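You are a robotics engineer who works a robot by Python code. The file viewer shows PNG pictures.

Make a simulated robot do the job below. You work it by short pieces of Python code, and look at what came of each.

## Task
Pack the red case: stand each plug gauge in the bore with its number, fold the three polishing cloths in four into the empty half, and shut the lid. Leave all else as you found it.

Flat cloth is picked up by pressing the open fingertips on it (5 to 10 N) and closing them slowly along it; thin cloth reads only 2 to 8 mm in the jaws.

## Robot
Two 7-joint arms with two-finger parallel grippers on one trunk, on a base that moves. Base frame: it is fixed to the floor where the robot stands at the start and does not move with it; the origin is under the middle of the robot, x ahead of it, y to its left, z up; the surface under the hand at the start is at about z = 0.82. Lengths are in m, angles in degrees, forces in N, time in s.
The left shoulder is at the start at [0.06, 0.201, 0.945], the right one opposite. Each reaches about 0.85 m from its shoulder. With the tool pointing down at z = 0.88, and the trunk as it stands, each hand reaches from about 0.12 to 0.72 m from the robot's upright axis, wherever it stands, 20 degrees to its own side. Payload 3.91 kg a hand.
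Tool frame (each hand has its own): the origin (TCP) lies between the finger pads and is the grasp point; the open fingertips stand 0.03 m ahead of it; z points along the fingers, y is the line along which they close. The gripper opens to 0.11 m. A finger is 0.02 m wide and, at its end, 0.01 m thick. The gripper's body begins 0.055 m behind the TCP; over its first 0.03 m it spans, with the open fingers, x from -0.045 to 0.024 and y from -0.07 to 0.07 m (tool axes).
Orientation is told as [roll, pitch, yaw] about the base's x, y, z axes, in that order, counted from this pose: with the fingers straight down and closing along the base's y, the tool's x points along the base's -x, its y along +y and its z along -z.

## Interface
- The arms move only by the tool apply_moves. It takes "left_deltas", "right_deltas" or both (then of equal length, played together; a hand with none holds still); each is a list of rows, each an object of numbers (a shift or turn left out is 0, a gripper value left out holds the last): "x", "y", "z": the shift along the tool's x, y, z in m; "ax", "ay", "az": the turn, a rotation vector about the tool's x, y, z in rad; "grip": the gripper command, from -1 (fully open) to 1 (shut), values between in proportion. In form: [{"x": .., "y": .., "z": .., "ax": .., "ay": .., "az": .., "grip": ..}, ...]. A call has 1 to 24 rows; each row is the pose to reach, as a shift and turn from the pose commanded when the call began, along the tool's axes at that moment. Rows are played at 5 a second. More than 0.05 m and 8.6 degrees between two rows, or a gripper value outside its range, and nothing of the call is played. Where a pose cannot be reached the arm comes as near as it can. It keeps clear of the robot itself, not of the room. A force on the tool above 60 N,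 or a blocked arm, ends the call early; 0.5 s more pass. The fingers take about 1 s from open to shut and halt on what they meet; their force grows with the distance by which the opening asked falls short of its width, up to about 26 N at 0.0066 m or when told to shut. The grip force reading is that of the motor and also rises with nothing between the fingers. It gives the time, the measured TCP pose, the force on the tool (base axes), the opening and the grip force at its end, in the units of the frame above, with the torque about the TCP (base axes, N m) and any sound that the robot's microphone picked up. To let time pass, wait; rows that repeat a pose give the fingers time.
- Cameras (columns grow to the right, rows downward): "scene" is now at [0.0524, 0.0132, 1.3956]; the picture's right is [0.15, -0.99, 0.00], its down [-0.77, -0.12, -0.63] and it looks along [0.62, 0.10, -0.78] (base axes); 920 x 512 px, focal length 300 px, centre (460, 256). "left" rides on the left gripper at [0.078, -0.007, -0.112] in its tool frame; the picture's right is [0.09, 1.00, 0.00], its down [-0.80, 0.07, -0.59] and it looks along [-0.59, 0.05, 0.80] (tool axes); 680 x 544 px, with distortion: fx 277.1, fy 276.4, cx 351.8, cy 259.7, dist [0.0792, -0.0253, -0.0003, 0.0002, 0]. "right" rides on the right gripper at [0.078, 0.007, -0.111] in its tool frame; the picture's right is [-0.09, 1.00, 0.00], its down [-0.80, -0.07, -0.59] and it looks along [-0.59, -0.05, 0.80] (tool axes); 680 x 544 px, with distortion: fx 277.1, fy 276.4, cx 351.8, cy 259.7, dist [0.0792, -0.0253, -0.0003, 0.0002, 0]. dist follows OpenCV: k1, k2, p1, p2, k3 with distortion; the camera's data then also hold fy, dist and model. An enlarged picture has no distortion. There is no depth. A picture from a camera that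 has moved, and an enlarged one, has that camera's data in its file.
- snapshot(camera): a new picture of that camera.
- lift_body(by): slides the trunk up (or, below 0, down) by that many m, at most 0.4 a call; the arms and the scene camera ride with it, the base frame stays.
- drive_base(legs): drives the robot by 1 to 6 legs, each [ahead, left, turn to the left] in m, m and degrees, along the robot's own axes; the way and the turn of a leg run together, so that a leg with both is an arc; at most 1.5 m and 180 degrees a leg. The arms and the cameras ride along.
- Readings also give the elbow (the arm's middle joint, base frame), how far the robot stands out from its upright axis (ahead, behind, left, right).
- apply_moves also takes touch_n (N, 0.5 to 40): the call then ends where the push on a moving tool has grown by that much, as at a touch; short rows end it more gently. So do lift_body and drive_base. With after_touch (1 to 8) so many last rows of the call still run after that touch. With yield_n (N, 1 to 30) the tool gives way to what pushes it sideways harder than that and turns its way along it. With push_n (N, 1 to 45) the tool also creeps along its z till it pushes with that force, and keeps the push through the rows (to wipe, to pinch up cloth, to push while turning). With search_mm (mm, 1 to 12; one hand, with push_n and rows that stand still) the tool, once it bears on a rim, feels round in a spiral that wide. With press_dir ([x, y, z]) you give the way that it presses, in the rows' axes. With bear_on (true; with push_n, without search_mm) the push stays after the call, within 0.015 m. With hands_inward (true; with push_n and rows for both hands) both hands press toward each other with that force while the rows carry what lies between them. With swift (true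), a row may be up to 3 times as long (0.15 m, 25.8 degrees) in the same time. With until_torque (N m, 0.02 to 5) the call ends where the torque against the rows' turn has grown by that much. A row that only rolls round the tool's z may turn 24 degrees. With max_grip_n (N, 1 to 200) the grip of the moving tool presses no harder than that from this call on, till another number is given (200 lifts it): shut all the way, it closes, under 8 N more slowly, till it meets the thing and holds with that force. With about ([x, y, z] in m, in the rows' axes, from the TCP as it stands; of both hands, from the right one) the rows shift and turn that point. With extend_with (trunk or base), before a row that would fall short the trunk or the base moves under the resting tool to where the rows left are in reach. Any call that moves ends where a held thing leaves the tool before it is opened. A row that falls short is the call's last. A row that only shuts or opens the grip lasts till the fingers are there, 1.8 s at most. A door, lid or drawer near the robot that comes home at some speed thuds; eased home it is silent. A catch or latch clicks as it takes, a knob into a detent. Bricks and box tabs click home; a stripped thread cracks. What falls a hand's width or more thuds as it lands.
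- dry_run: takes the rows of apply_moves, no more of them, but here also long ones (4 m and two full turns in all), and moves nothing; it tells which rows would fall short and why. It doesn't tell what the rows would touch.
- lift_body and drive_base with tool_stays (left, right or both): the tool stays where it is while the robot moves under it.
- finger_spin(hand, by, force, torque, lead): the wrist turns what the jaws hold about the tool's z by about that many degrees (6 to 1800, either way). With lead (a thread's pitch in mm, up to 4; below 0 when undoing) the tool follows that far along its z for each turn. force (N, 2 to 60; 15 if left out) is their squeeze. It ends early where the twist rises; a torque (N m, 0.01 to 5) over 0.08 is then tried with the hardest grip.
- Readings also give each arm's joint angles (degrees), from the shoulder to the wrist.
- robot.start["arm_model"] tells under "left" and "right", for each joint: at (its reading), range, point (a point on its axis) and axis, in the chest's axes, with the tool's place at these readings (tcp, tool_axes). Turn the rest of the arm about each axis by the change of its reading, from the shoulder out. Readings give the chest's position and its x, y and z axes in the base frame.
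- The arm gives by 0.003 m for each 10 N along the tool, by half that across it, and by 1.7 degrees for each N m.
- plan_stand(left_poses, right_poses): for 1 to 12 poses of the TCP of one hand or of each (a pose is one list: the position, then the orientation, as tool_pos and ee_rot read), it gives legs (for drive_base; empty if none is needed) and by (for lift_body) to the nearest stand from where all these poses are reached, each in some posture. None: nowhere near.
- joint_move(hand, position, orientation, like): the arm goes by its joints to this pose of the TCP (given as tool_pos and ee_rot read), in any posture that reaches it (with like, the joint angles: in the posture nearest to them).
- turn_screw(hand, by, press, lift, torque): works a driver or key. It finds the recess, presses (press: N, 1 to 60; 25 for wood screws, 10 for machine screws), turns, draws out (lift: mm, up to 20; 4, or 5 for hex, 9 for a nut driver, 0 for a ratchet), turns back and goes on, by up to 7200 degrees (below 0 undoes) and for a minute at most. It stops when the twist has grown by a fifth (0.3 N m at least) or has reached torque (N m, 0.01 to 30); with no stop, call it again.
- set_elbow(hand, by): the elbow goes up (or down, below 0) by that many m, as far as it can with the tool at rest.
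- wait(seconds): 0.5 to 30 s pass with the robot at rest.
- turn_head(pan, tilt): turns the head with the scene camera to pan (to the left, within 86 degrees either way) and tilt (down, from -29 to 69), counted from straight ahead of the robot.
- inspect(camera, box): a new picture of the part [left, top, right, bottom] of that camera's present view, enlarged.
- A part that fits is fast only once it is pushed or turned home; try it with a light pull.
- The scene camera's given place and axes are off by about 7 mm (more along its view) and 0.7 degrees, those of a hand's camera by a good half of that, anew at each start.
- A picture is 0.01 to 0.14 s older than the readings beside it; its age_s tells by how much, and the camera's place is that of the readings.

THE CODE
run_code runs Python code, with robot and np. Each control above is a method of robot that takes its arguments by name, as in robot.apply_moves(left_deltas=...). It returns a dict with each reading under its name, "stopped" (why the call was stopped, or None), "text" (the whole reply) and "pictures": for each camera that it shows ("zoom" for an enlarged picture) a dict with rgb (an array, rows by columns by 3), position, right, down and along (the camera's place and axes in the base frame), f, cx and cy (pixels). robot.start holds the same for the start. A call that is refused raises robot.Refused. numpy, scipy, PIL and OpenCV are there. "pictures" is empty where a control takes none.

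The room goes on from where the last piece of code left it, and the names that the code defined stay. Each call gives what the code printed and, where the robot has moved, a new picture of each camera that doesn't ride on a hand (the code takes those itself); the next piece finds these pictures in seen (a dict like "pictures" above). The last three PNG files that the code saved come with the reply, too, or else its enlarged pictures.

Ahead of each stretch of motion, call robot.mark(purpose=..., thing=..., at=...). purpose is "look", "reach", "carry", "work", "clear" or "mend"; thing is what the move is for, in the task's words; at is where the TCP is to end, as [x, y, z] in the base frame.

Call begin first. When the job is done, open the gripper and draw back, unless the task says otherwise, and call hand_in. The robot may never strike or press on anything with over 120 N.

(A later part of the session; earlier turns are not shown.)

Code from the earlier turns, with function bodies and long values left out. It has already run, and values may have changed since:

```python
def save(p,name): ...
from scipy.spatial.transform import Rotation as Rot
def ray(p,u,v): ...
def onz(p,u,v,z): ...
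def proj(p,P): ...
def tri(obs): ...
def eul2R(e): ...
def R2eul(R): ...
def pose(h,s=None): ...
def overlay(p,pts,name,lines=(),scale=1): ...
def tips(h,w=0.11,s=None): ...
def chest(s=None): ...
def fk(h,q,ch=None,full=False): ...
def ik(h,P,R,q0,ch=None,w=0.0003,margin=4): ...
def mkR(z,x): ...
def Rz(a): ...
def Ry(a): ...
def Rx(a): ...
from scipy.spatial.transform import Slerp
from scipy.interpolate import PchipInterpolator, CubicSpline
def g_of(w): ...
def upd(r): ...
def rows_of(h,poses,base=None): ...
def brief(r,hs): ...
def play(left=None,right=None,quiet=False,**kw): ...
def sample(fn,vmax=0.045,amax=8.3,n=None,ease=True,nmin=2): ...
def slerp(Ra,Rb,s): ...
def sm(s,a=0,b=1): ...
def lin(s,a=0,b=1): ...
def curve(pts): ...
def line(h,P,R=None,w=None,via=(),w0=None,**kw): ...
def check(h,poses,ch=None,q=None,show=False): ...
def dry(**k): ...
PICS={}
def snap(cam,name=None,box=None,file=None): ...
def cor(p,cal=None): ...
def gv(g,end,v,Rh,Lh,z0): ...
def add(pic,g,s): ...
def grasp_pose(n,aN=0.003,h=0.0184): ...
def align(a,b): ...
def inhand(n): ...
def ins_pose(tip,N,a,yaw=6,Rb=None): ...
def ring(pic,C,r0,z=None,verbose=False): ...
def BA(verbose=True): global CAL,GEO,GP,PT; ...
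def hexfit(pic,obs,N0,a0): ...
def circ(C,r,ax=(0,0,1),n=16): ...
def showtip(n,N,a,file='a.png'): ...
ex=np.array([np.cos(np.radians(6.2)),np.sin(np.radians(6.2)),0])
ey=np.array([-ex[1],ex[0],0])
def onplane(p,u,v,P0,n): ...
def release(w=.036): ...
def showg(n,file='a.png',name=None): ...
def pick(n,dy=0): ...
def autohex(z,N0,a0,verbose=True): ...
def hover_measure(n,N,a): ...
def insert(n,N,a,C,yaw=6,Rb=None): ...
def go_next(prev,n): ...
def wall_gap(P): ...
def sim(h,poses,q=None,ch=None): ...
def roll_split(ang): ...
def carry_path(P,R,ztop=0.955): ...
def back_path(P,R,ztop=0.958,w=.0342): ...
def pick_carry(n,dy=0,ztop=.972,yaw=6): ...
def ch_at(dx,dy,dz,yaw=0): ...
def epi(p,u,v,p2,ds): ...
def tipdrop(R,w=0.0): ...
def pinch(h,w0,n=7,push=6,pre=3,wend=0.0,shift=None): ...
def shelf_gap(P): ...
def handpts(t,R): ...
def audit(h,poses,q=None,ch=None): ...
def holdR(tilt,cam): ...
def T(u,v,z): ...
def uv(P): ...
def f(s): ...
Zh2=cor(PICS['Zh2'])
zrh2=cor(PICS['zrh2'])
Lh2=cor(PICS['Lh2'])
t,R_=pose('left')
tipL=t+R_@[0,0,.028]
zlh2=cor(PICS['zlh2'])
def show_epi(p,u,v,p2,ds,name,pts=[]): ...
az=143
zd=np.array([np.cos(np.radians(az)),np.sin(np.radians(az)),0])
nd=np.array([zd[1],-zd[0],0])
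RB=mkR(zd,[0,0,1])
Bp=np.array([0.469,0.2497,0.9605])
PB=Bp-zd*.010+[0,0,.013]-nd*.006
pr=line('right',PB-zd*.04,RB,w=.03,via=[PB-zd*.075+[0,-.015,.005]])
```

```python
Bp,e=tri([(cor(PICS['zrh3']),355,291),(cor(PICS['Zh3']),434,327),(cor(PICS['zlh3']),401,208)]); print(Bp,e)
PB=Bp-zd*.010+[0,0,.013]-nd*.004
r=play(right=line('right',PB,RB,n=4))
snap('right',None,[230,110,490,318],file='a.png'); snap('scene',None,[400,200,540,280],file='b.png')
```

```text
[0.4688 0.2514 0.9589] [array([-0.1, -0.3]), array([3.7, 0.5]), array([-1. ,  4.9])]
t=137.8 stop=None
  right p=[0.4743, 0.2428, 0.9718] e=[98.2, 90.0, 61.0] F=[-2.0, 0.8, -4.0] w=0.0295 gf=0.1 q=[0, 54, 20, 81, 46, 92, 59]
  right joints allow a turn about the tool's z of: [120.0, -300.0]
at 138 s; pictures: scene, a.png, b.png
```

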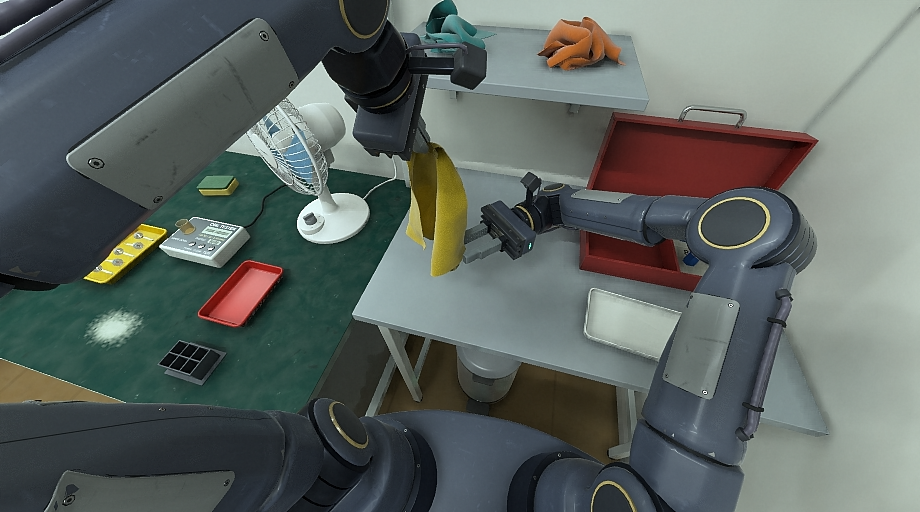

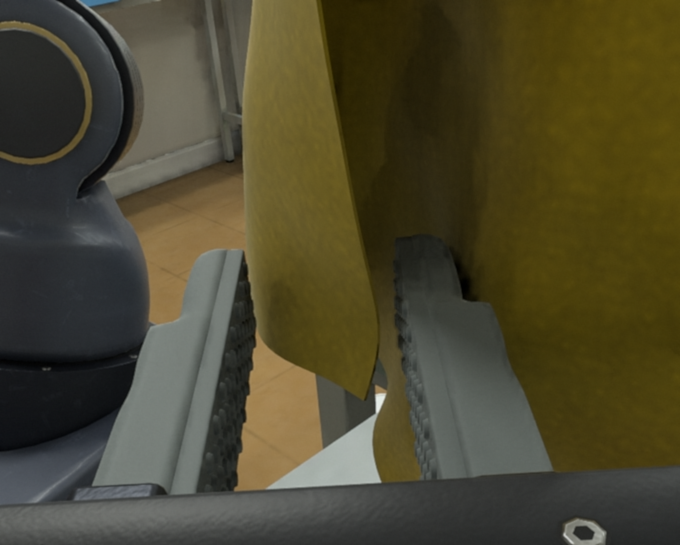

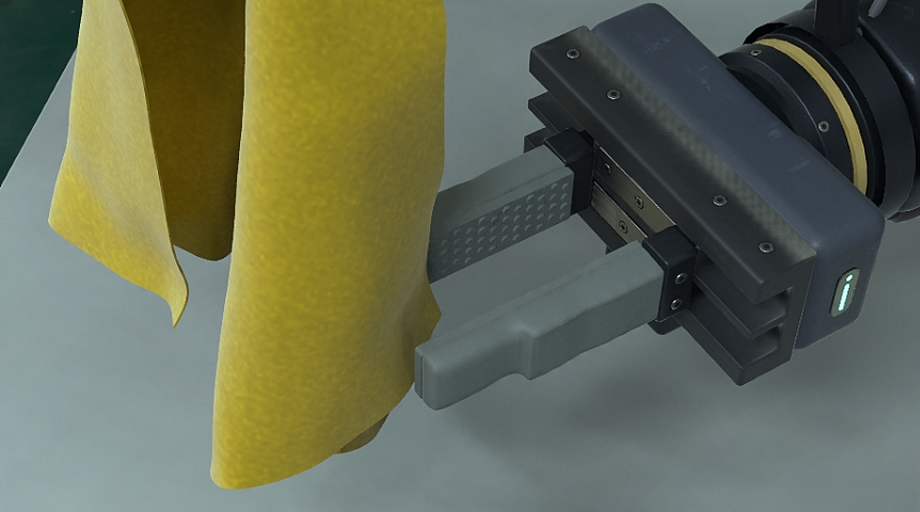

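```python
t,R_=pose('right')
r=play(right=[(t,R_,0.0)])
snap('right',None,[230,110,490,318],file='a.png'); snap('scene',None,[400,200,540,280],file='b.png')
dist=np.linalg.norm(pose('left')[0]+pose('left')[1]@[0,0,.028]-(t+R_@[0,0,.02])); print(dist)
```

```text
t=140.4 stop=None
  right p=[0.4743, 0.2427, 0.9723] e=[147.7, 90.0, 110.2] F=[-1.8, 0.8, -4.2] w=0.0017 gf=25.0 q=[0, 54, 20, 81, 47, 92, 60]
  right joints allow a turn about the tool's z of: [120.0, -300.0]
0.19867307179461477
at 141 s; pictures: scene, a.png, b.png
```

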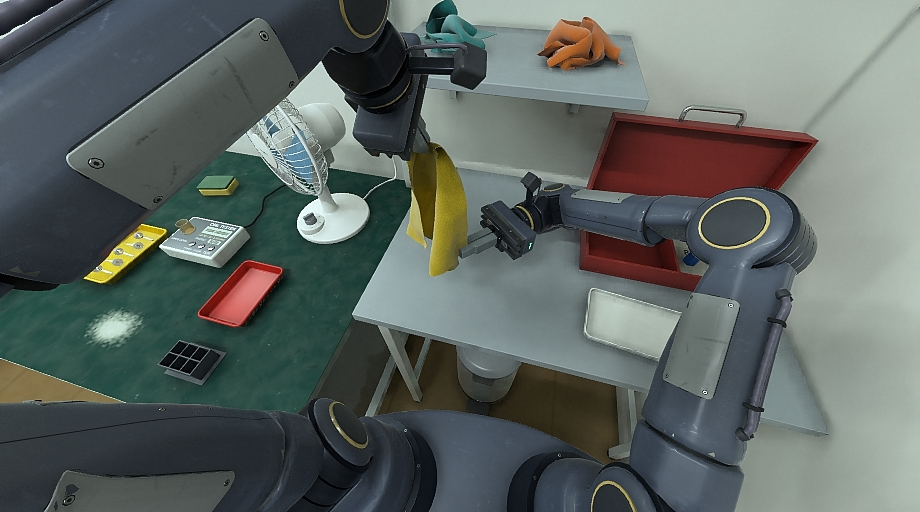

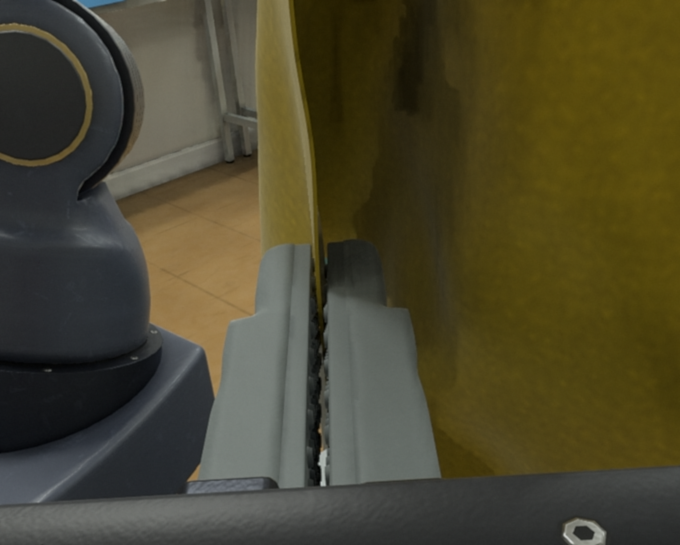

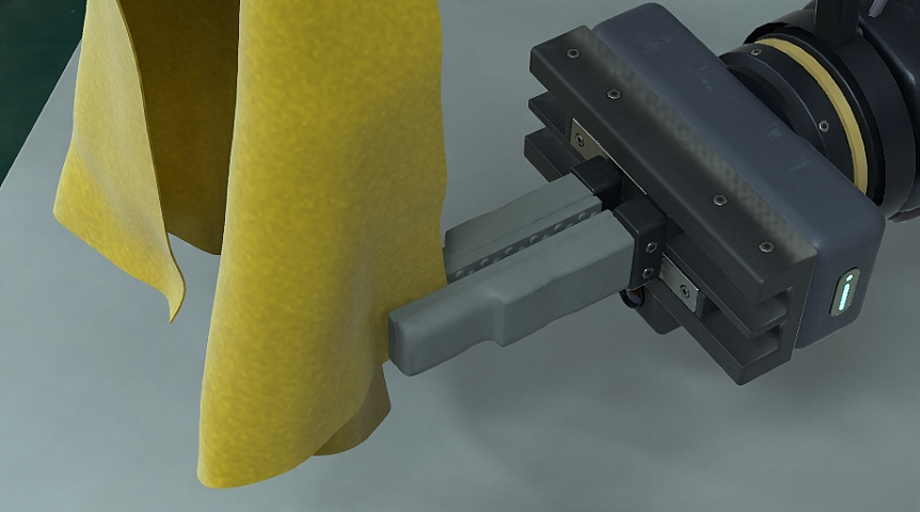

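```python
def holdR(tilt,cam,splay=0):
    """cam=+1: camera toward table-left. splay turns the fingers toward the camera's side (inward)."""
    z=ex*np.sin(np.radians(tilt))+np.array([0,0,-np.cos(np.radians(tilt))]); x=ey*cam
    c,s=np.cos(np.radians(splay)),np.sin(np.radians(splay))
    return mkR(z*c+x*s,x*c-z*s)
PO_={'left':np.array([0,0,.026]),'right':np.array([0,0,.02])}
def pp(h):
    t,R=pose(h); return t+R@PO_[h]
def at(h,P,R,w=None): return (np.array(P)-R@PO_[h],R,w)
def both(fn,vmax=.03,amax=7,n=None):
    ss=np.linspace(0,1,121); ps=[fn(s) for s in ss]; c=[0]
    for a_,b_ in zip(ps[:-1],ps[1:]):
        c.append(c[-1]+max(1e-9,*[max(np.linalg.norm(b_[i][0]-a_[i][0])/vmax,np.degrees(Rot.from_matrix(a_[i][1].T@b_[i][1]).magnitude())/amax) for i in(0,1)]))
    c=np.array(c)
    def wts(n):
        w=np.ones(n)
        if n>=4: w[0]=.55;w[-2]=.75;w[-1]=.4
        return w
    if n is None:
        n=2
        while wts(n).sum()<c[-1]: n+=1
    w=np.cumsum(wts(n)); w=w/w[-1]*c[-1]; o=[fn(float(np.interp(x,c,ss))) for x in w]
    return [x[0] for x in o],[x[1] for x in o]
def handgap(pl,pr):
    def pts(p):
        t,R=p[0],p[1]; return np.array([t+R@np.array(q) for q in[(.078,0,-.112),(.04,0,-.14),(0,.04,-.085),(0,-.04,-.085),(0,0,-.15),(0,0,-.205)]])
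    rad=np.array([.03,.02,.04,.04,.045,.055])
    return min((np.linalg.norm(pts(a_)[:,None]-pts(b_)[None],axis=2)-rad[:,None]-rad[None]).min() for a_,b_ in zip(pl,pr))
def spread(A1,dist,RA1,RB1):
    A0,B0=pp('left'),pp('right'); RA0,RB0=pose('left')[1],pose('right')[1]
    d0=B0-A0; L0=np.linalg.norm(d0); d0/=L0; rv=Rot.from_matrix(align(d0,-ey)).as_rotvec()
    def f(s):
        A=A0+(A1-A0)*s; d=Rot.from_rotvec(rv*s).apply(d0)*(L0+(dist-L0)*s-.012*np.sin(np.pi*s))
        return at('left',A,slerp(RA0,RA1,s)),at('right',A+d,slerp(RB0,RB1,s))
    return both(f)
pl,pr=spread(T(.10,.115,1.105),.197,holdR(20,-1,22),holdR(20,1,22))
audit('left',pl);audit('right',pr);print('gap',handgap(pl,pr)); dry(left=pl,right=pr)
robot.mark(purpose='work',thing='yellow polishing cloth',at=pr[-1][0].tolist())
r=play(left=pl,right=pr)
```

```text
left n 15 err 0.0000 0.0 shelf arm 0.218 hand 0.129 body z 1.136 step 3 end q [43. -6. 52. 90.  7. 77. 86.] elbow [0.05 0.4  1.27] wrist [0.36 0.43 1.31]
right n 15 err 0.0000 0.0 shelf arm 0.047 hand 0.086 body z 0.933 step 9 end q [-23.   2.  18.  94. -14.  68. 132.] elbow [ 0.22 -0.18  1.26] wrist [0.4  0.06 1.3 ]
gap 0.09360387199332484
dry: every row is in reach
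t=144.4 stop=None
  left p=[0.4343, 0.3604, 1.1279] e=[-21.7, 20.4, 88.2] F=[0.9, -0.4, -0.1] w=0.0020 gf=26.7 q=[41, -6, 50, 90, 7, 77, 86]
  right p=[0.4603, 0.147, 1.1219] e=[21.5, 20.7, -75.9] F=[-0.9, 0.1, -0.5] w=0.0017 gf=26.1 q=[-24, 2, 17, 94, -14, 67, 132]
  left joints allow a turn about the tool's z of: [260.0, -130.0] | right joints allow a turn about the tool's z of: [40.0, -300.0]
at 144 s; pictures: scene
```

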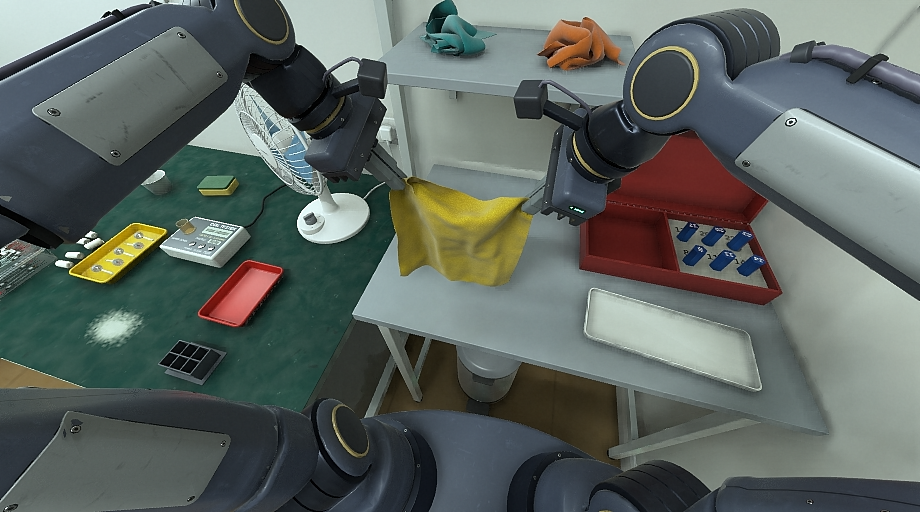

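```python
snap('scene','Zs1',[370,140,630,320],file='a.png'); snap('left','Ls1',file='b.png'); snap('right','Rs1',file='c.png')
```

```text
at 145 s; pictures: a.png, b.png, c.png
```

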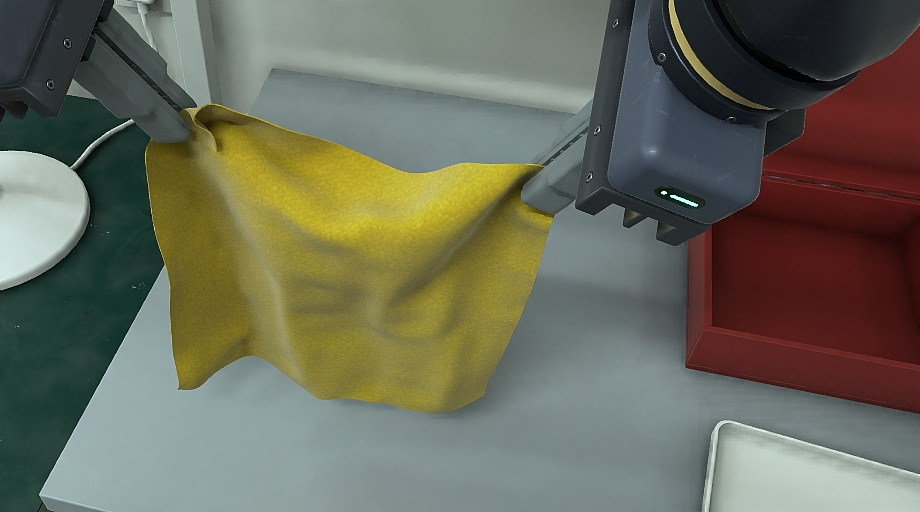

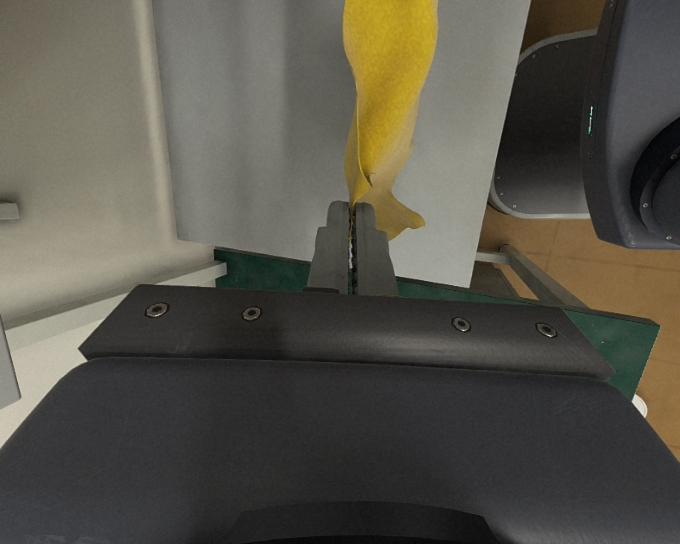

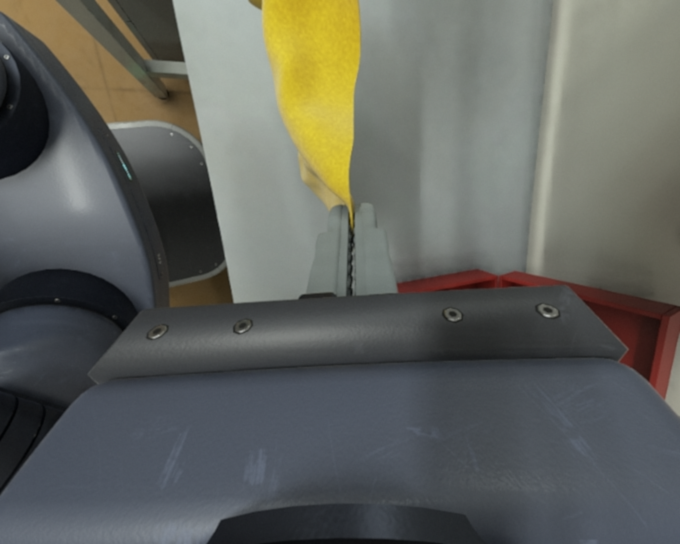

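```python
Zs1=cor(PICS['Zs1']);Ls1=cor(PICS['Ls1']);Rs1=cor(PICS['Rs1'])
D_,e=tri([(Zs1,179,389),(Ls1,424,222)]); print('D',uv(D_),e)
C_,e=tri([(Zs1,485,396),(Rs1,301,178)]); print('C',uv(C_),e)
print('pinches',uv(pp('left')),uv(pp('right')))
snap('scene','Zs1a',[380,160,440,200],file='a.png'); snap('left','zls1',[300,130,450,250],file='b.png'); snap('right','zrs1',[260,120,410,240],file='c.png')
```

```text
D [0.0716 0.096  0.8913] [array([ 4.9, -0.9]), array([1. , 2.6])]
C [0.1023 0.2894 0.9173] [array([-19.9,  -6.9]), array([ 0. , 12.8])]
pinches [0.0998 0.1148 1.1053] [0.1006 0.3125 1.1045]
at 145 s; pictures: a.png, b.png, c.png
```

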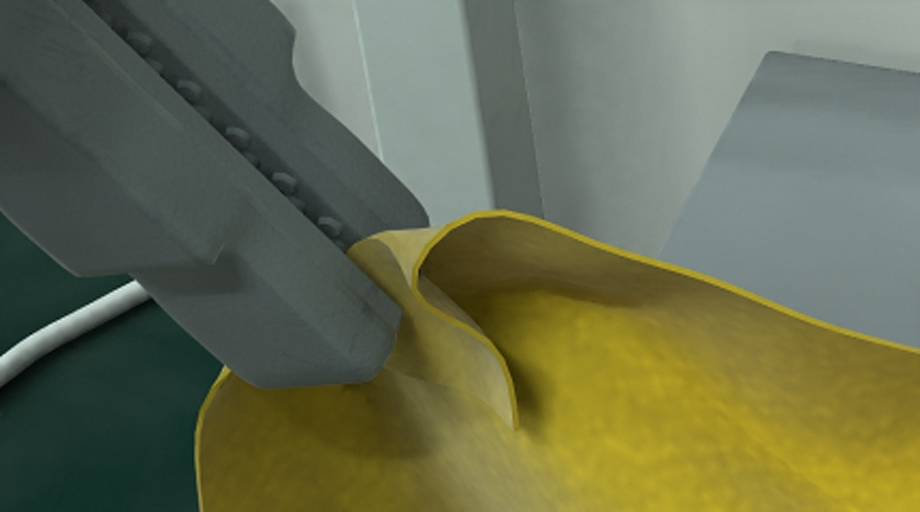

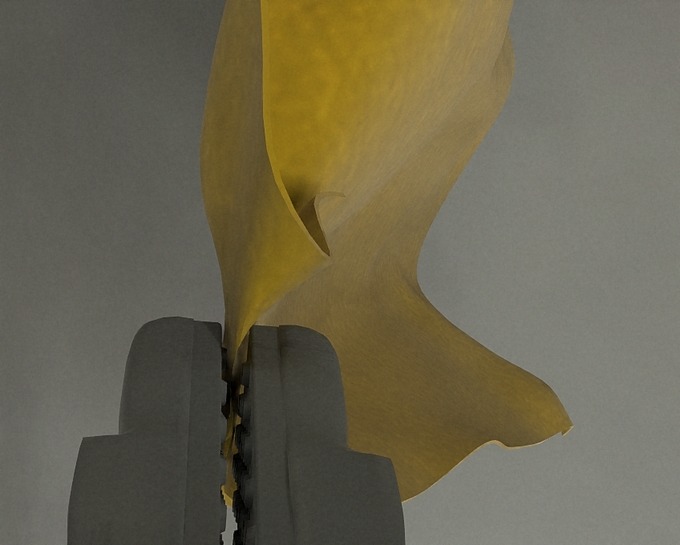

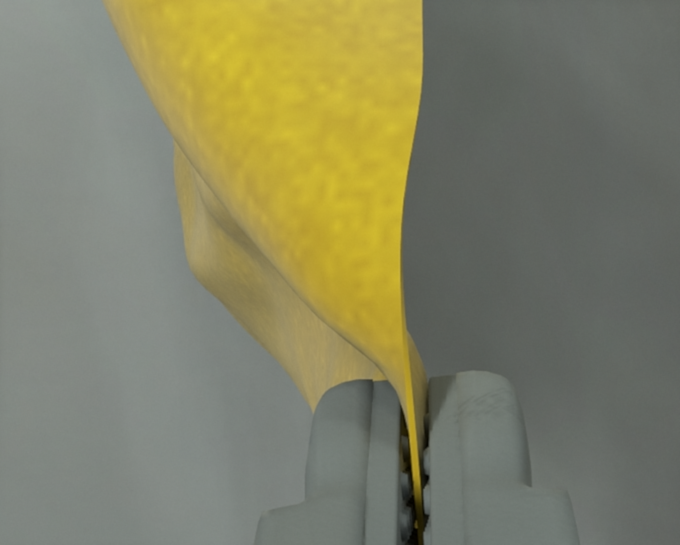

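```python
ZT=0.82
def two_path(keys,vmax=.022,amax=6,n=None):
    """keys: (u, vL, vR, zL, zR, tilt, splay[, du_right]); starts from the present pose"""
    A0,B0=uv(pp('left')),uv(pp('right')); RA0,RB0=pose('left')[1],pose('right')[1]
    K=[np.r_[A0,B0]]+[np.array([k[0],k[1],k[3],k[0]+(k[7] if len(k)>7 else 0),k[2],k[4]]) for k in keys]
    K=np.array(K); d=np.r_[0,np.cumsum(np.linalg.norm(np.diff(K,axis=0),axis=1)+1e-4)]; d/=d[-1]
    f=PchipInterpolator(d,K)
    SA=Slerp(d,Rot.from_matrix([RA0]+[holdR(k[5],-1,k[6]) for k in keys])); SB=Slerp(d,Rot.from_matrix([RB0]+[holdR(k[5],1,k[6]) for k in keys]))
    def g(s):
        s=min(max(s,0),1); x=f(s); return at('left',T(*x[:3]),SA(s).as_matrix()),at('right',T(*x[3:]),SB(s).as_matrix())
    return both(g,vmax,amax,n)
pl,pr=two_path([(.17,.112,.320,1.06,1.072,22,20),(.195,.112,.320,1.04,1.052,22,20),(.15,.112,.320,1.005,1.017,15,20),(.04,.112,.320,.925,.937,-5,18)])
audit('left',pl);audit('right',pr);print('gap',handgap(pl,pr)); dry(left=pl,right=pr)
```

```text
left n 16 err 0.0000 0.0 shelf arm 0.113 hand 0.051 body z 0.982 step 5 end q [ 38.   8.  48. 110.  -8.  72.  99.] elbow [0.1  0.47 1.25] wrist [0.4  0.42 1.14]
right n 16 err 0.0000 0.0 shelf arm 0.113 hand 0.047 body z 0.988 step 3 end q [-17.  10.  14. 113.  -3.  60. 130.] elbow [ 0.26 -0.16  1.26] wrist [0.43 0.07 1.15]
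gap 0.08320995410416832
dry: every row is in reach
at 145 s; pictures: scene
```

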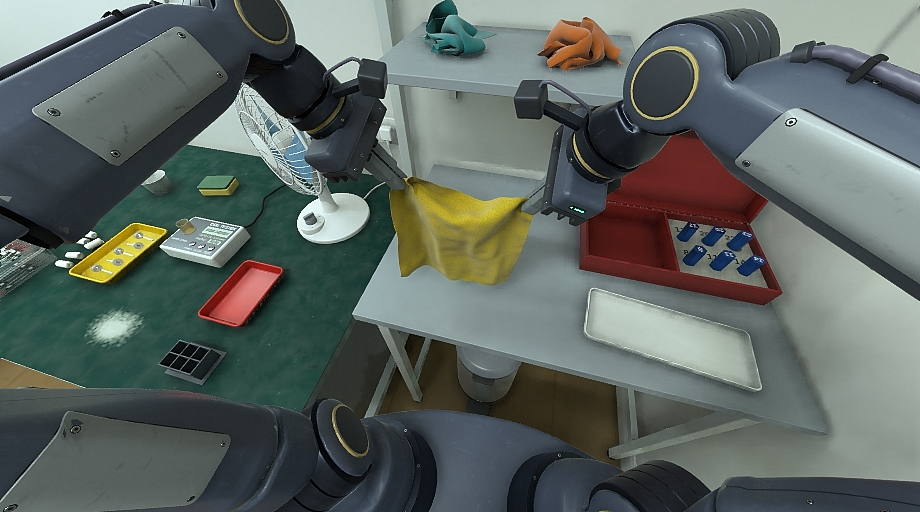

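```python
pl,pr=two_path([(.185,.112,.320,1.06,1.072,24,20),(.215,.112,.320,1.04,1.052,25,20),(.16,.112,.320,1.005,1.017,15,20),(.045,.112,.320,.925,.937,-5,18)])
audit('left',pl);audit('right',pr)
robot.mark(purpose='work',thing='yellow polishing cloth',at=pr[-1][0].tolist())
r=play(left=pl,right=pr)
snap('scene','Zs2',[370,190,630,340],file='a.png'); snap('left','Ls2',file='b.png'); snap('right','Rs2',file='c.png')
```

```text
left n 17 err 0.0000 0.0 shelf arm 0.100 hand 0.040 body z 0.982 step 5 end q [ 38.   9.  48. 109.  -9.  72. 100.] elbow [0.11 0.47 1.25] wrist [0.4  0.42 1.14]
right n 17 err 0.0000 0.0 shelf arm 0.100 hand 0.035 body z 0.988 step 3 end q [-17.  11.  14. 112.  -3.  60. 129.] elbow [ 0.26 -0.16  1.26] wrist [0.44 0.07 1.15]
t=149.3 stop=None
  left p=[0.39, 0.3558, 0.9498] e=[5.3, 18.1, 98.0] F=[0.3, -0.4, 0.4] w=0.0020 gf=26.4 q=[38, 9, 49, 110, -8, 72, 100]
  right p=[0.4129, 0.1361, 0.956] e=[-5.3, 18.1, -85.4] F=[-0.4, -0.3, -0.7] w=0.0017 gf=26.2 q=[-18, 11, 13, 113, -2, 60, 129]
  left joints allow a turn about the tool's z of: [330.0, -70.0] | right joints allow a turn about the tool's z of: [40.0, -360.0]
at 149 s; pictures: scene, a.png, b.png, c.png
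```

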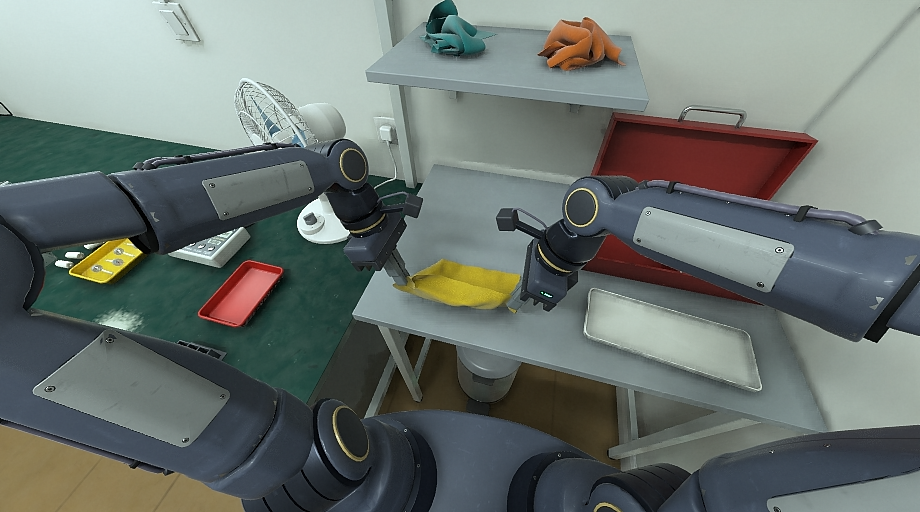

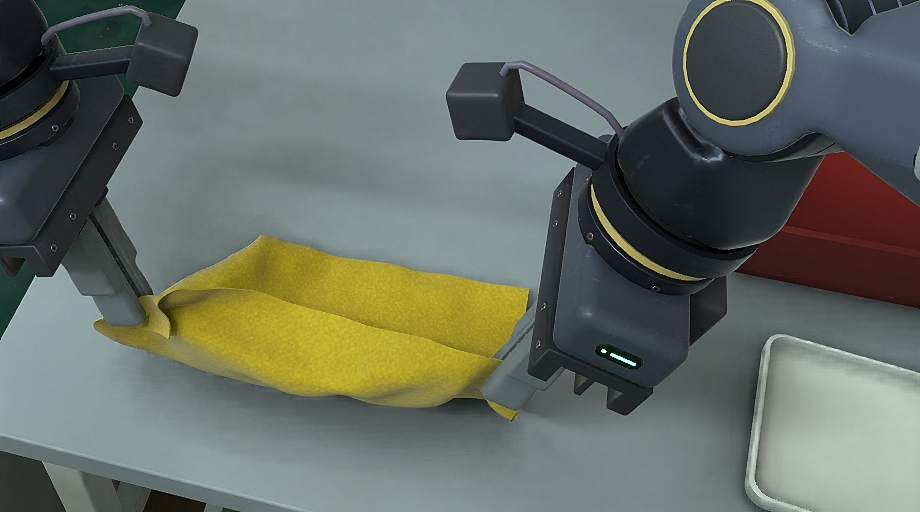

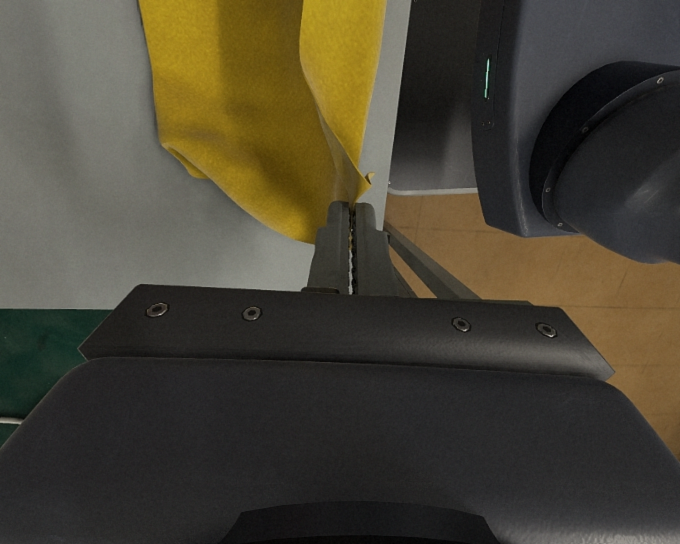

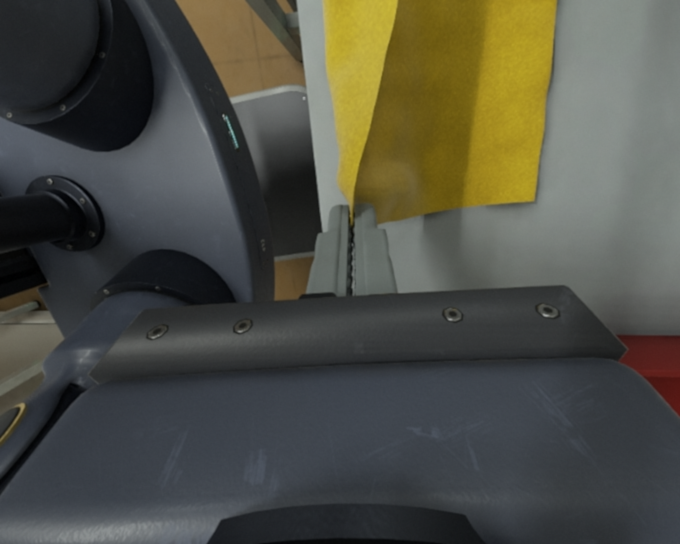

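```python
snap('left','zls2',[110,90,330,266],file='a.png'); snap('scene','Zs2a',[395,240,485,300],file='b.png')
Ls2=cor(PICS['Ls2']);Rs2=cor(PICS['Rs2'])
for nm,p,q in(('C',Rs2,(536,202)),('edgeR',Rs2,(556,5)),('sideR',Rs2,(400,220)),('D1',Ls2,(161,146)),('D2',Ls2,(198,179)),('sideL',Ls2,(310,243)),('edgeL',Ls2,(140,5))): print(nm,uv(onz(p,*q,.822)))
```

```text
C [0.187  0.3295 0.822 ]
edgeR [0.181  0.1966 0.822 ]
sideR [0.0746 0.3378 0.822 ]
D1 [0.1826 0.1437 0.822 ]
D2 [0.1589 0.1216 0.822 ]
sideL [0.0675 0.0724 0.822 ]
edgeL [0.183  0.2298 0.822 ]
at 149 s; pictures: a.png, b.png
```

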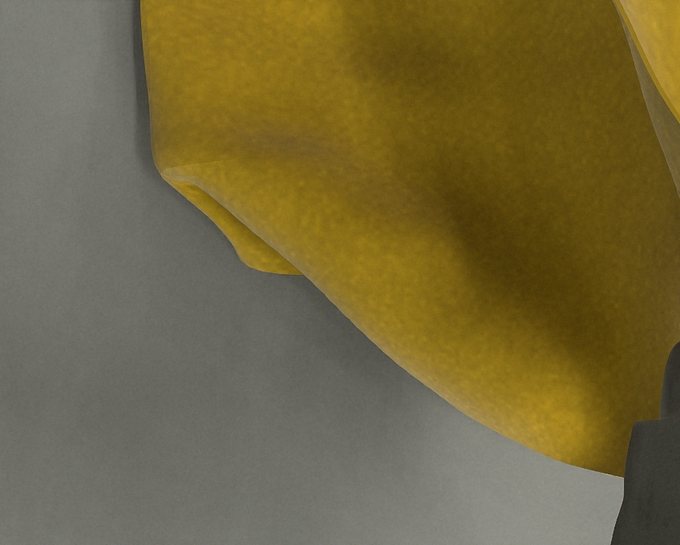

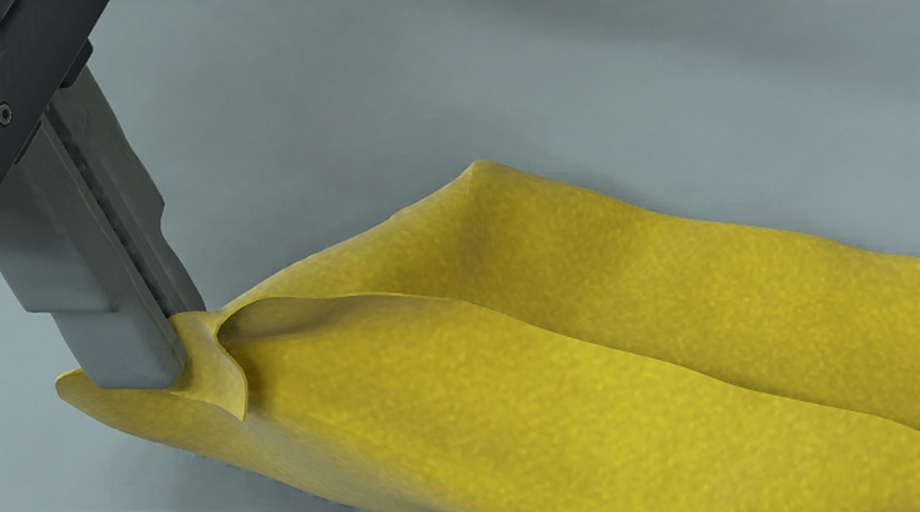

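```python
def two_path(keys,vmax=.022,amax=6,n=None):
    """keys: dicts of u,vL,vR,zL,zR,tilt,spL,spR,yL,yR,du"""
    A0,B0=uv(pp('left')),uv(pp('right')); RA0,RB0=pose('left')[1],pose('right')[1]
    K=np.array([np.r_[A0,B0]]+[[k['u'],k['vL'],k['zL'],k['u']+k.get('du',0),k['vR'],k['zR']] for k in keys])
    d=np.r_[0,np.cumsum(np.linalg.norm(np.diff(K,axis=0),axis=1)+1e-4)]; d/=d[-1]; f=PchipInterpolator(d,K)
    SA=Slerp(d,Rot.from_matrix([RA0]+[Rz(k.get('yL',0))@holdR(k['tilt'],CAMS[0],k['spL']) for k in keys])); SB=Slerp(d,Rot.from_matrix([RB0]+[Rz(k.get('yR',0))@holdR(k['tilt'],CAMS[1],k['spR']) for k in keys]))
    def g(s):
        s=min(max(s,0),1); x=f(s); return at('left',T(*x[:3]),SA(s).as_matrix()),at('right',T(*x[3:]),SB(s).as_matrix())
    return both(g,vmax,amax,n)
CAMS=(-1,1)
k0=dict(vL=.108,vR=.322,spL=22,spR=6)
pl,pr=two_path([dict(k0,u=.09,zL=1.0,zR=1.012,tilt=0,yL=-10),dict(k0,u=.15,zL=1.075,zR=1.087,tilt=0,yL=-25)],vmax=.028)
audit('left',pl);audit('right',pr);print('gap',handgap(pl,pr))
robot.mark(purpose='mend',thing='yellow polishing cloth',at=pr[-1][0].tolist())
r=play(left=pl,right=pr)
```

```text
left n 8 err 0.0001 0.0 shelf arm 0.076 hand 0.021 body z 0.995 step 9 end q [ 18.  30.  51.  61. -19. 108.  88.] elbow [0.23 0.5  1.2 ] wrist [0.52 0.45 1.29]
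right n 8 err 0.0000 0.0 shelf arm 0.117 hand 0.055 body z 1.005 step 7 end q [-25.  24.  13.  68. -17.  96. 132.] elbow [ 0.31 -0.1   1.25] wrist [0.52 0.13 1.31]
gap 0.0702167936853201
t=151.4 stop=None
  left p=[0.4963, 0.3724, 1.0993] e=[0.1, 21.8, 71.2] F=[0.4, -0.3, 0.0] w=0.0020 gf=25.7 q=[18, 30, 53, 61, -20, 109, 89]
  right p=[0.5164, 0.1494, 1.1064] e=[0.1, 5.8, -83.8] F=[-0.4, -0.2, -0.4] w=0.0017 gf=25.5 q=[-26, 24, 12, 69, -17, 96, 132]
  left joints allow a turn about the tool's z of: [270.0, -90.0] | right joints allow a turn about the tool's z of: [40.0, -330.0]
at 151 s; pictures: scene
```

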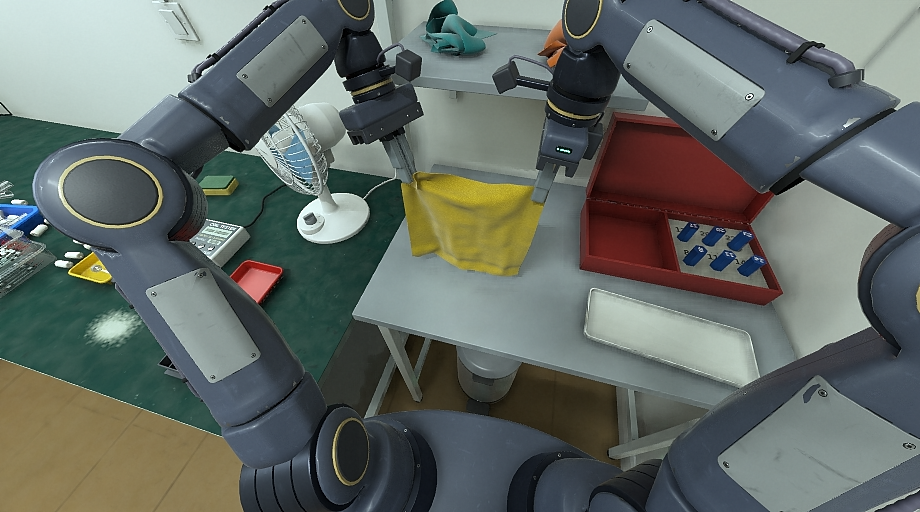

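```python
snap('scene','Zs3',[380,140,620,300],file='a.png'); snap('left','Ls3',file='b.png'); snap('right','Rs3',file='c.png')
```

```text
at 154 s; pictures: a.png, b.png, c.png
```

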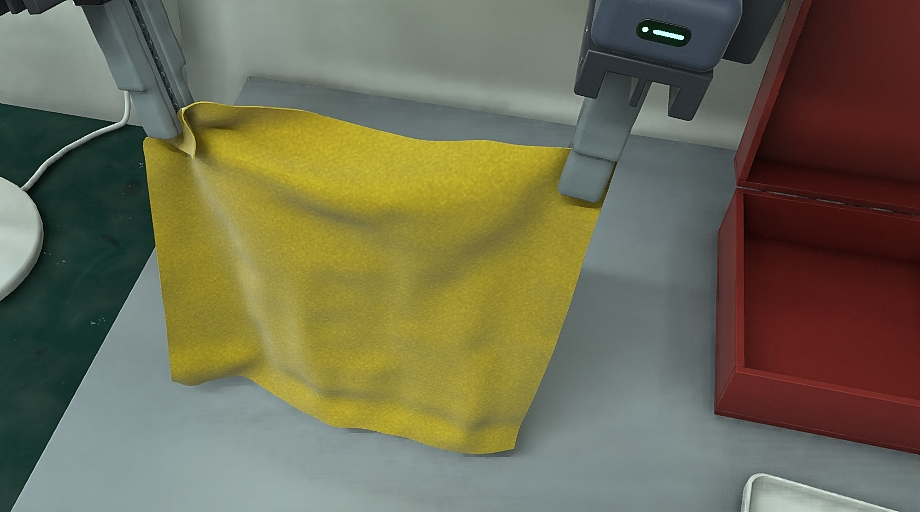

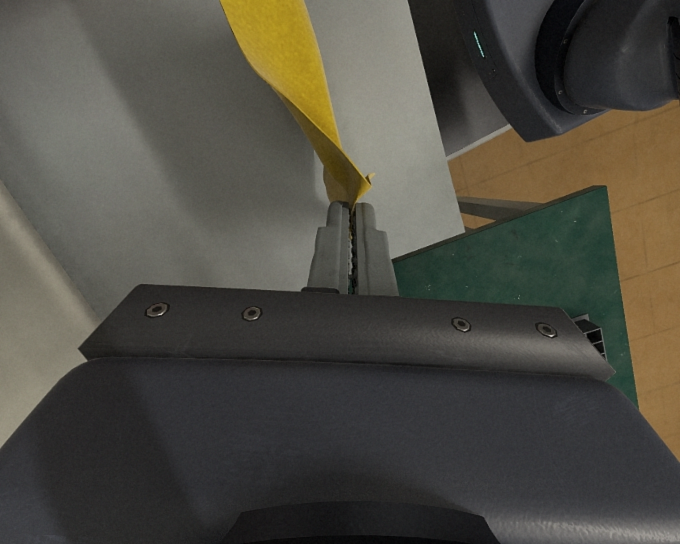

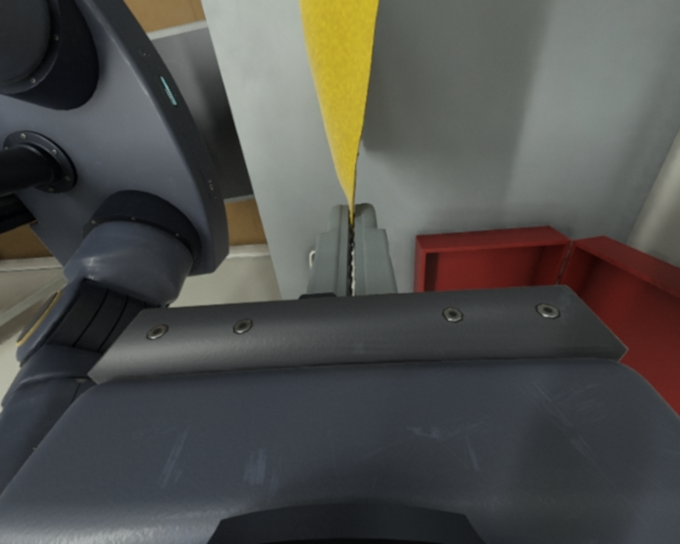

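```python
Zs3=cor(PICS['Zs3'])
for nm,q in(('D',(172,380)),('C',(515,448)),('mid',(350,428)),('w',(247,377)),('topL',(145,140))):
    print(nm,[np.round(uv(onplane(Zs3,*q,T(u,0,0),ex)),3) for u in(.13,.15,.17)])
snap('right','zrs3',[270,60,420,230],file='a.png'); snap('left','zls3',[250,80,430,230],file='b.png'); snap('scene','Zs3b',[400,230,540,300],file='c.png')
```

```text
D [array([0.13 , 0.087, 0.874]), array([0.15 , 0.075, 0.846]), array([0.17 , 0.063, 0.818])]
C [array([0.13 , 0.32 , 0.879]), array([0.15 , 0.322, 0.851]), array([0.17 , 0.323, 0.822])]
mid [array([0.13 , 0.212, 0.862]), array([0.15 , 0.207, 0.833]), array([0.17 , 0.202, 0.804])]
w [array([0.13 , 0.142, 0.895]), array([0.15 , 0.133, 0.868]), array([0.17 , 0.125, 0.841])]
topL [array([0.13 , 0.102, 1.079]), array([0.15 , 0.091, 1.061]), array([0.17 , 0.08 , 1.044])]
at 154 s; pictures: a.png, b.png, c.png
```

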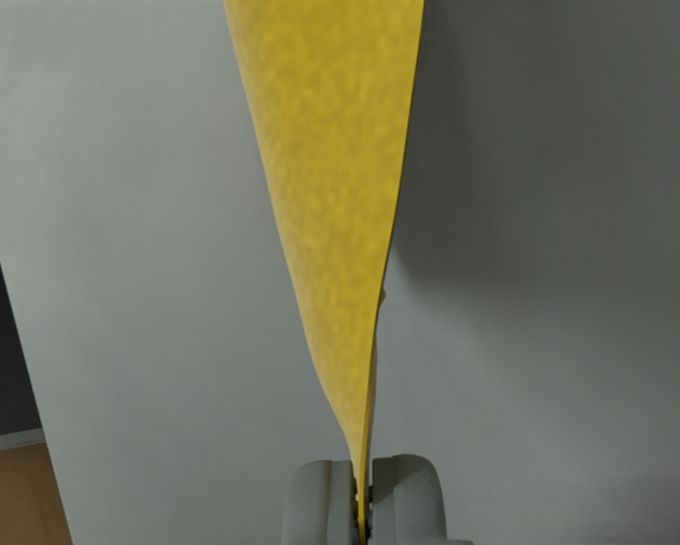

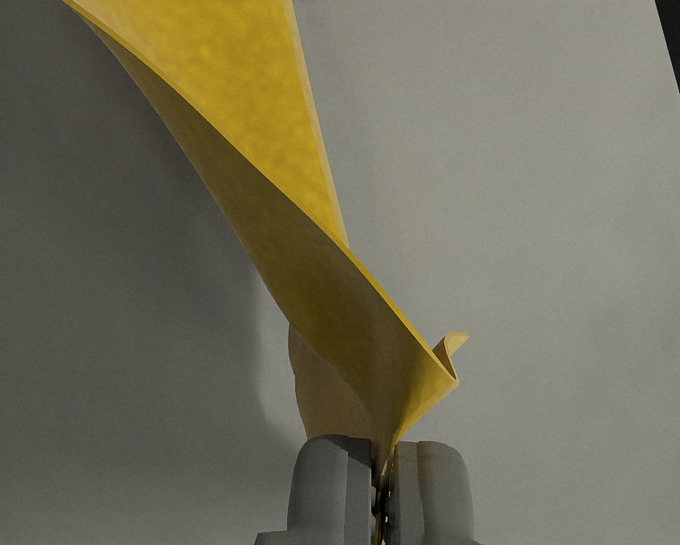

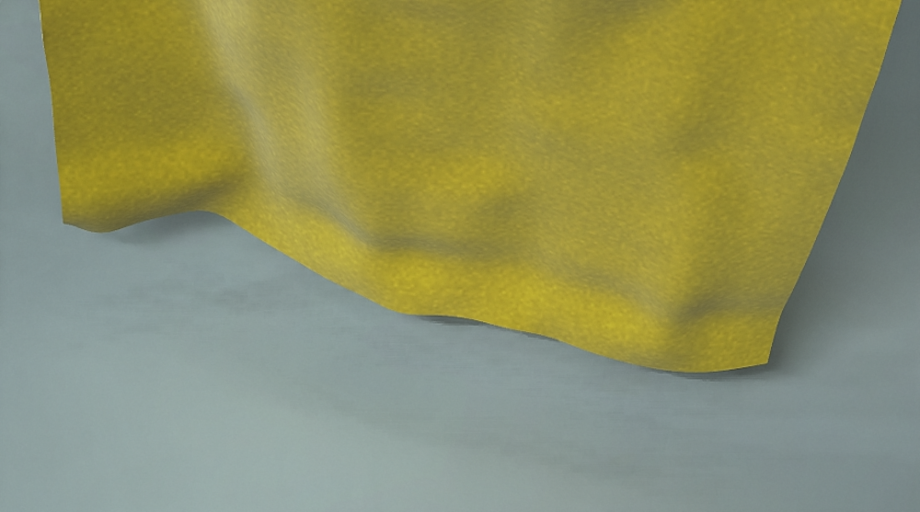

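```python
k0=dict(vL=.108,vR=.323,spL=22,spR=6)
pl,pr=two_path([dict(k0,u=.205,zL=1.068,zR=1.08,tilt=22,yL=-28),dict(k0,u=.19,zL=1.04,zR=1.052,tilt=18,yL=-28),dict(k0,u=.135,zL=1.0,zR=1.012,tilt=8,yL=-25),dict(k0,u=.035,zL=.925,zR=.937,tilt=-8,yL=-15)],vmax=.022)
audit('left',pl);audit('right',pr);print('gap',handgap(pl,pr)); dry(left=pl,right=pr)
```

```text
left n 15 err 0.0000 0.0 shelf arm 0.060 hand 0.009 body z 0.973 step 7 end q [ 41.  16.  54. 106. -11.  80.  90.] elbow [0.13 0.5  1.23] wrist [0.42 0.43 1.14]
right n 15 err 0.0000 0.0 shelf arm 0.114 hand 0.026 body z 0.996 step 7 end q [-24.  16.  13. 108. -10.  71. 139.] elbow [ 0.28 -0.13  1.26] wrist [0.44 0.12 1.16]
gap 0.0658170350291927
dry: every row is in reach
at 154 s; pictures: scene
```

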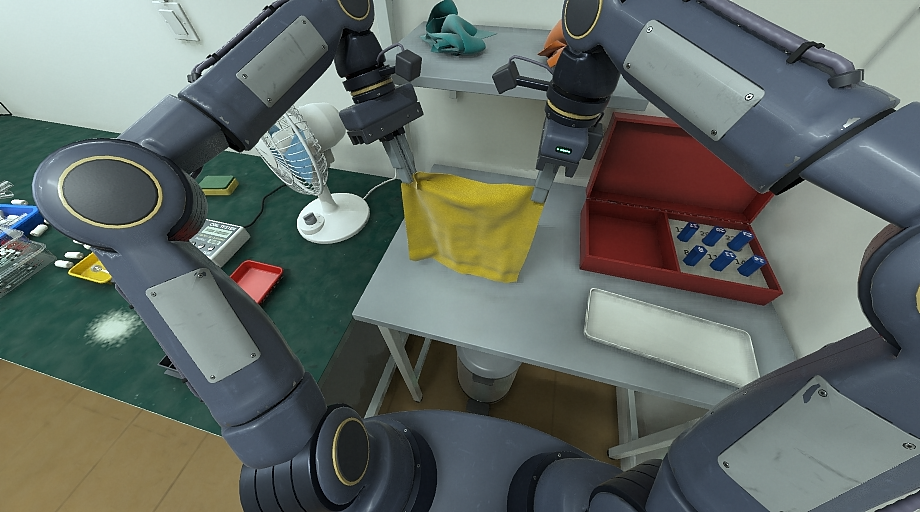

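```python
pl,pr=two_path([dict(k0,u=.195,zL=1.064,zR=1.076,tilt=28,yL=-28),dict(k0,u=.185,zL=1.04,zR=1.052,tilt=24,yL=-28),dict(k0,u=.135,zL=1.0,zR=1.012,tilt=12,yL=-25),dict(k0,u=.035,zL=.925,zR=.937,tilt=-8,yL=-15)],vmax=.022)
audit('left',pl);audit('right',pr)
assert min(shelf_gap(p) for p_ in pl+pr for p in handpts(np.array(p_[0]),p_[1]))>.018
robot.mark(purpose='work',thing='yellow polishing cloth',at=pr[-1][0].tolist())
r=play(left=pl,right=pr)
snap('scene','Zs4',[370,190,630,340],file='a.png'); snap('left','Ls4',file='b.png'); snap('right','Rs4',file='c.png')
```

```text
left n 16 err 0.0000 0.0 shelf arm 0.077 hand 0.017 body z 0.973 step 7 end q [ 42.  16.  54. 106. -11.  80.  90.] elbow [0.13 0.5  1.23] wrist [0.42 0.43 1.14]
right n 16 err 0.0000 0.0 shelf arm 0.119 hand 0.041 body z 0.996 step 6 end q [-24.  16.  13. 108. -10.  71. 139.] elbow [ 0.28 -0.13  1.26] wrist [0.44 0.12 1.16]
Traceback (most recent call last):
  File "code67", line 4, in <module>
    assert min(shelf_gap(p) for p_ in pl+pr for p in handpts(np.array(p_[0]),p_[1]))>.018
           ^^^^^^^^^^^^^^^^^^^^^^^^^^^^^^^^^^^^^^^^^^^^^^^^^^^^^^^^^^^^^^^^^^^^^^^^^^^^^^
AssertionError
at 154 s; pictures: none, as the robot has not moved
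```

```python
robot.mark(purpose='work',thing='yellow polishing cloth',at=pr[-1][0].tolist())
r=play(left=pl,right=pr)
snap('scene','Zs4',[370,190,630,340],file='a.png'); snap('left','Ls4',file='b.png'); snap('right','Rs4',file='c.png')
```

```text
t=157.3 stop=None
  left p=[0.3826, 0.3608, 0.9486] e=[8.5, 21.8, 84.4] F=[0.6, -0.1, 0.0] w=0.0020 gf=26.0 q=[42, 15, 55, 106, -11, 80, 90]
  right p=[0.4045, 0.1361, 0.9573] e=[-8.3, 6.0, -84.6] F=[-0.1, 0.0, -0.1] w=0.0017 gf=25.8 q=[-25, 16, 12, 108, -10, 71, 138]
  left joints allow a turn about the tool's z of: [310.0, -90.0] | right joints allow a turn about the tool's z of: [40.0, -360.0]
at 157 s; pictures: scene, a.png, b.png, c.png
```

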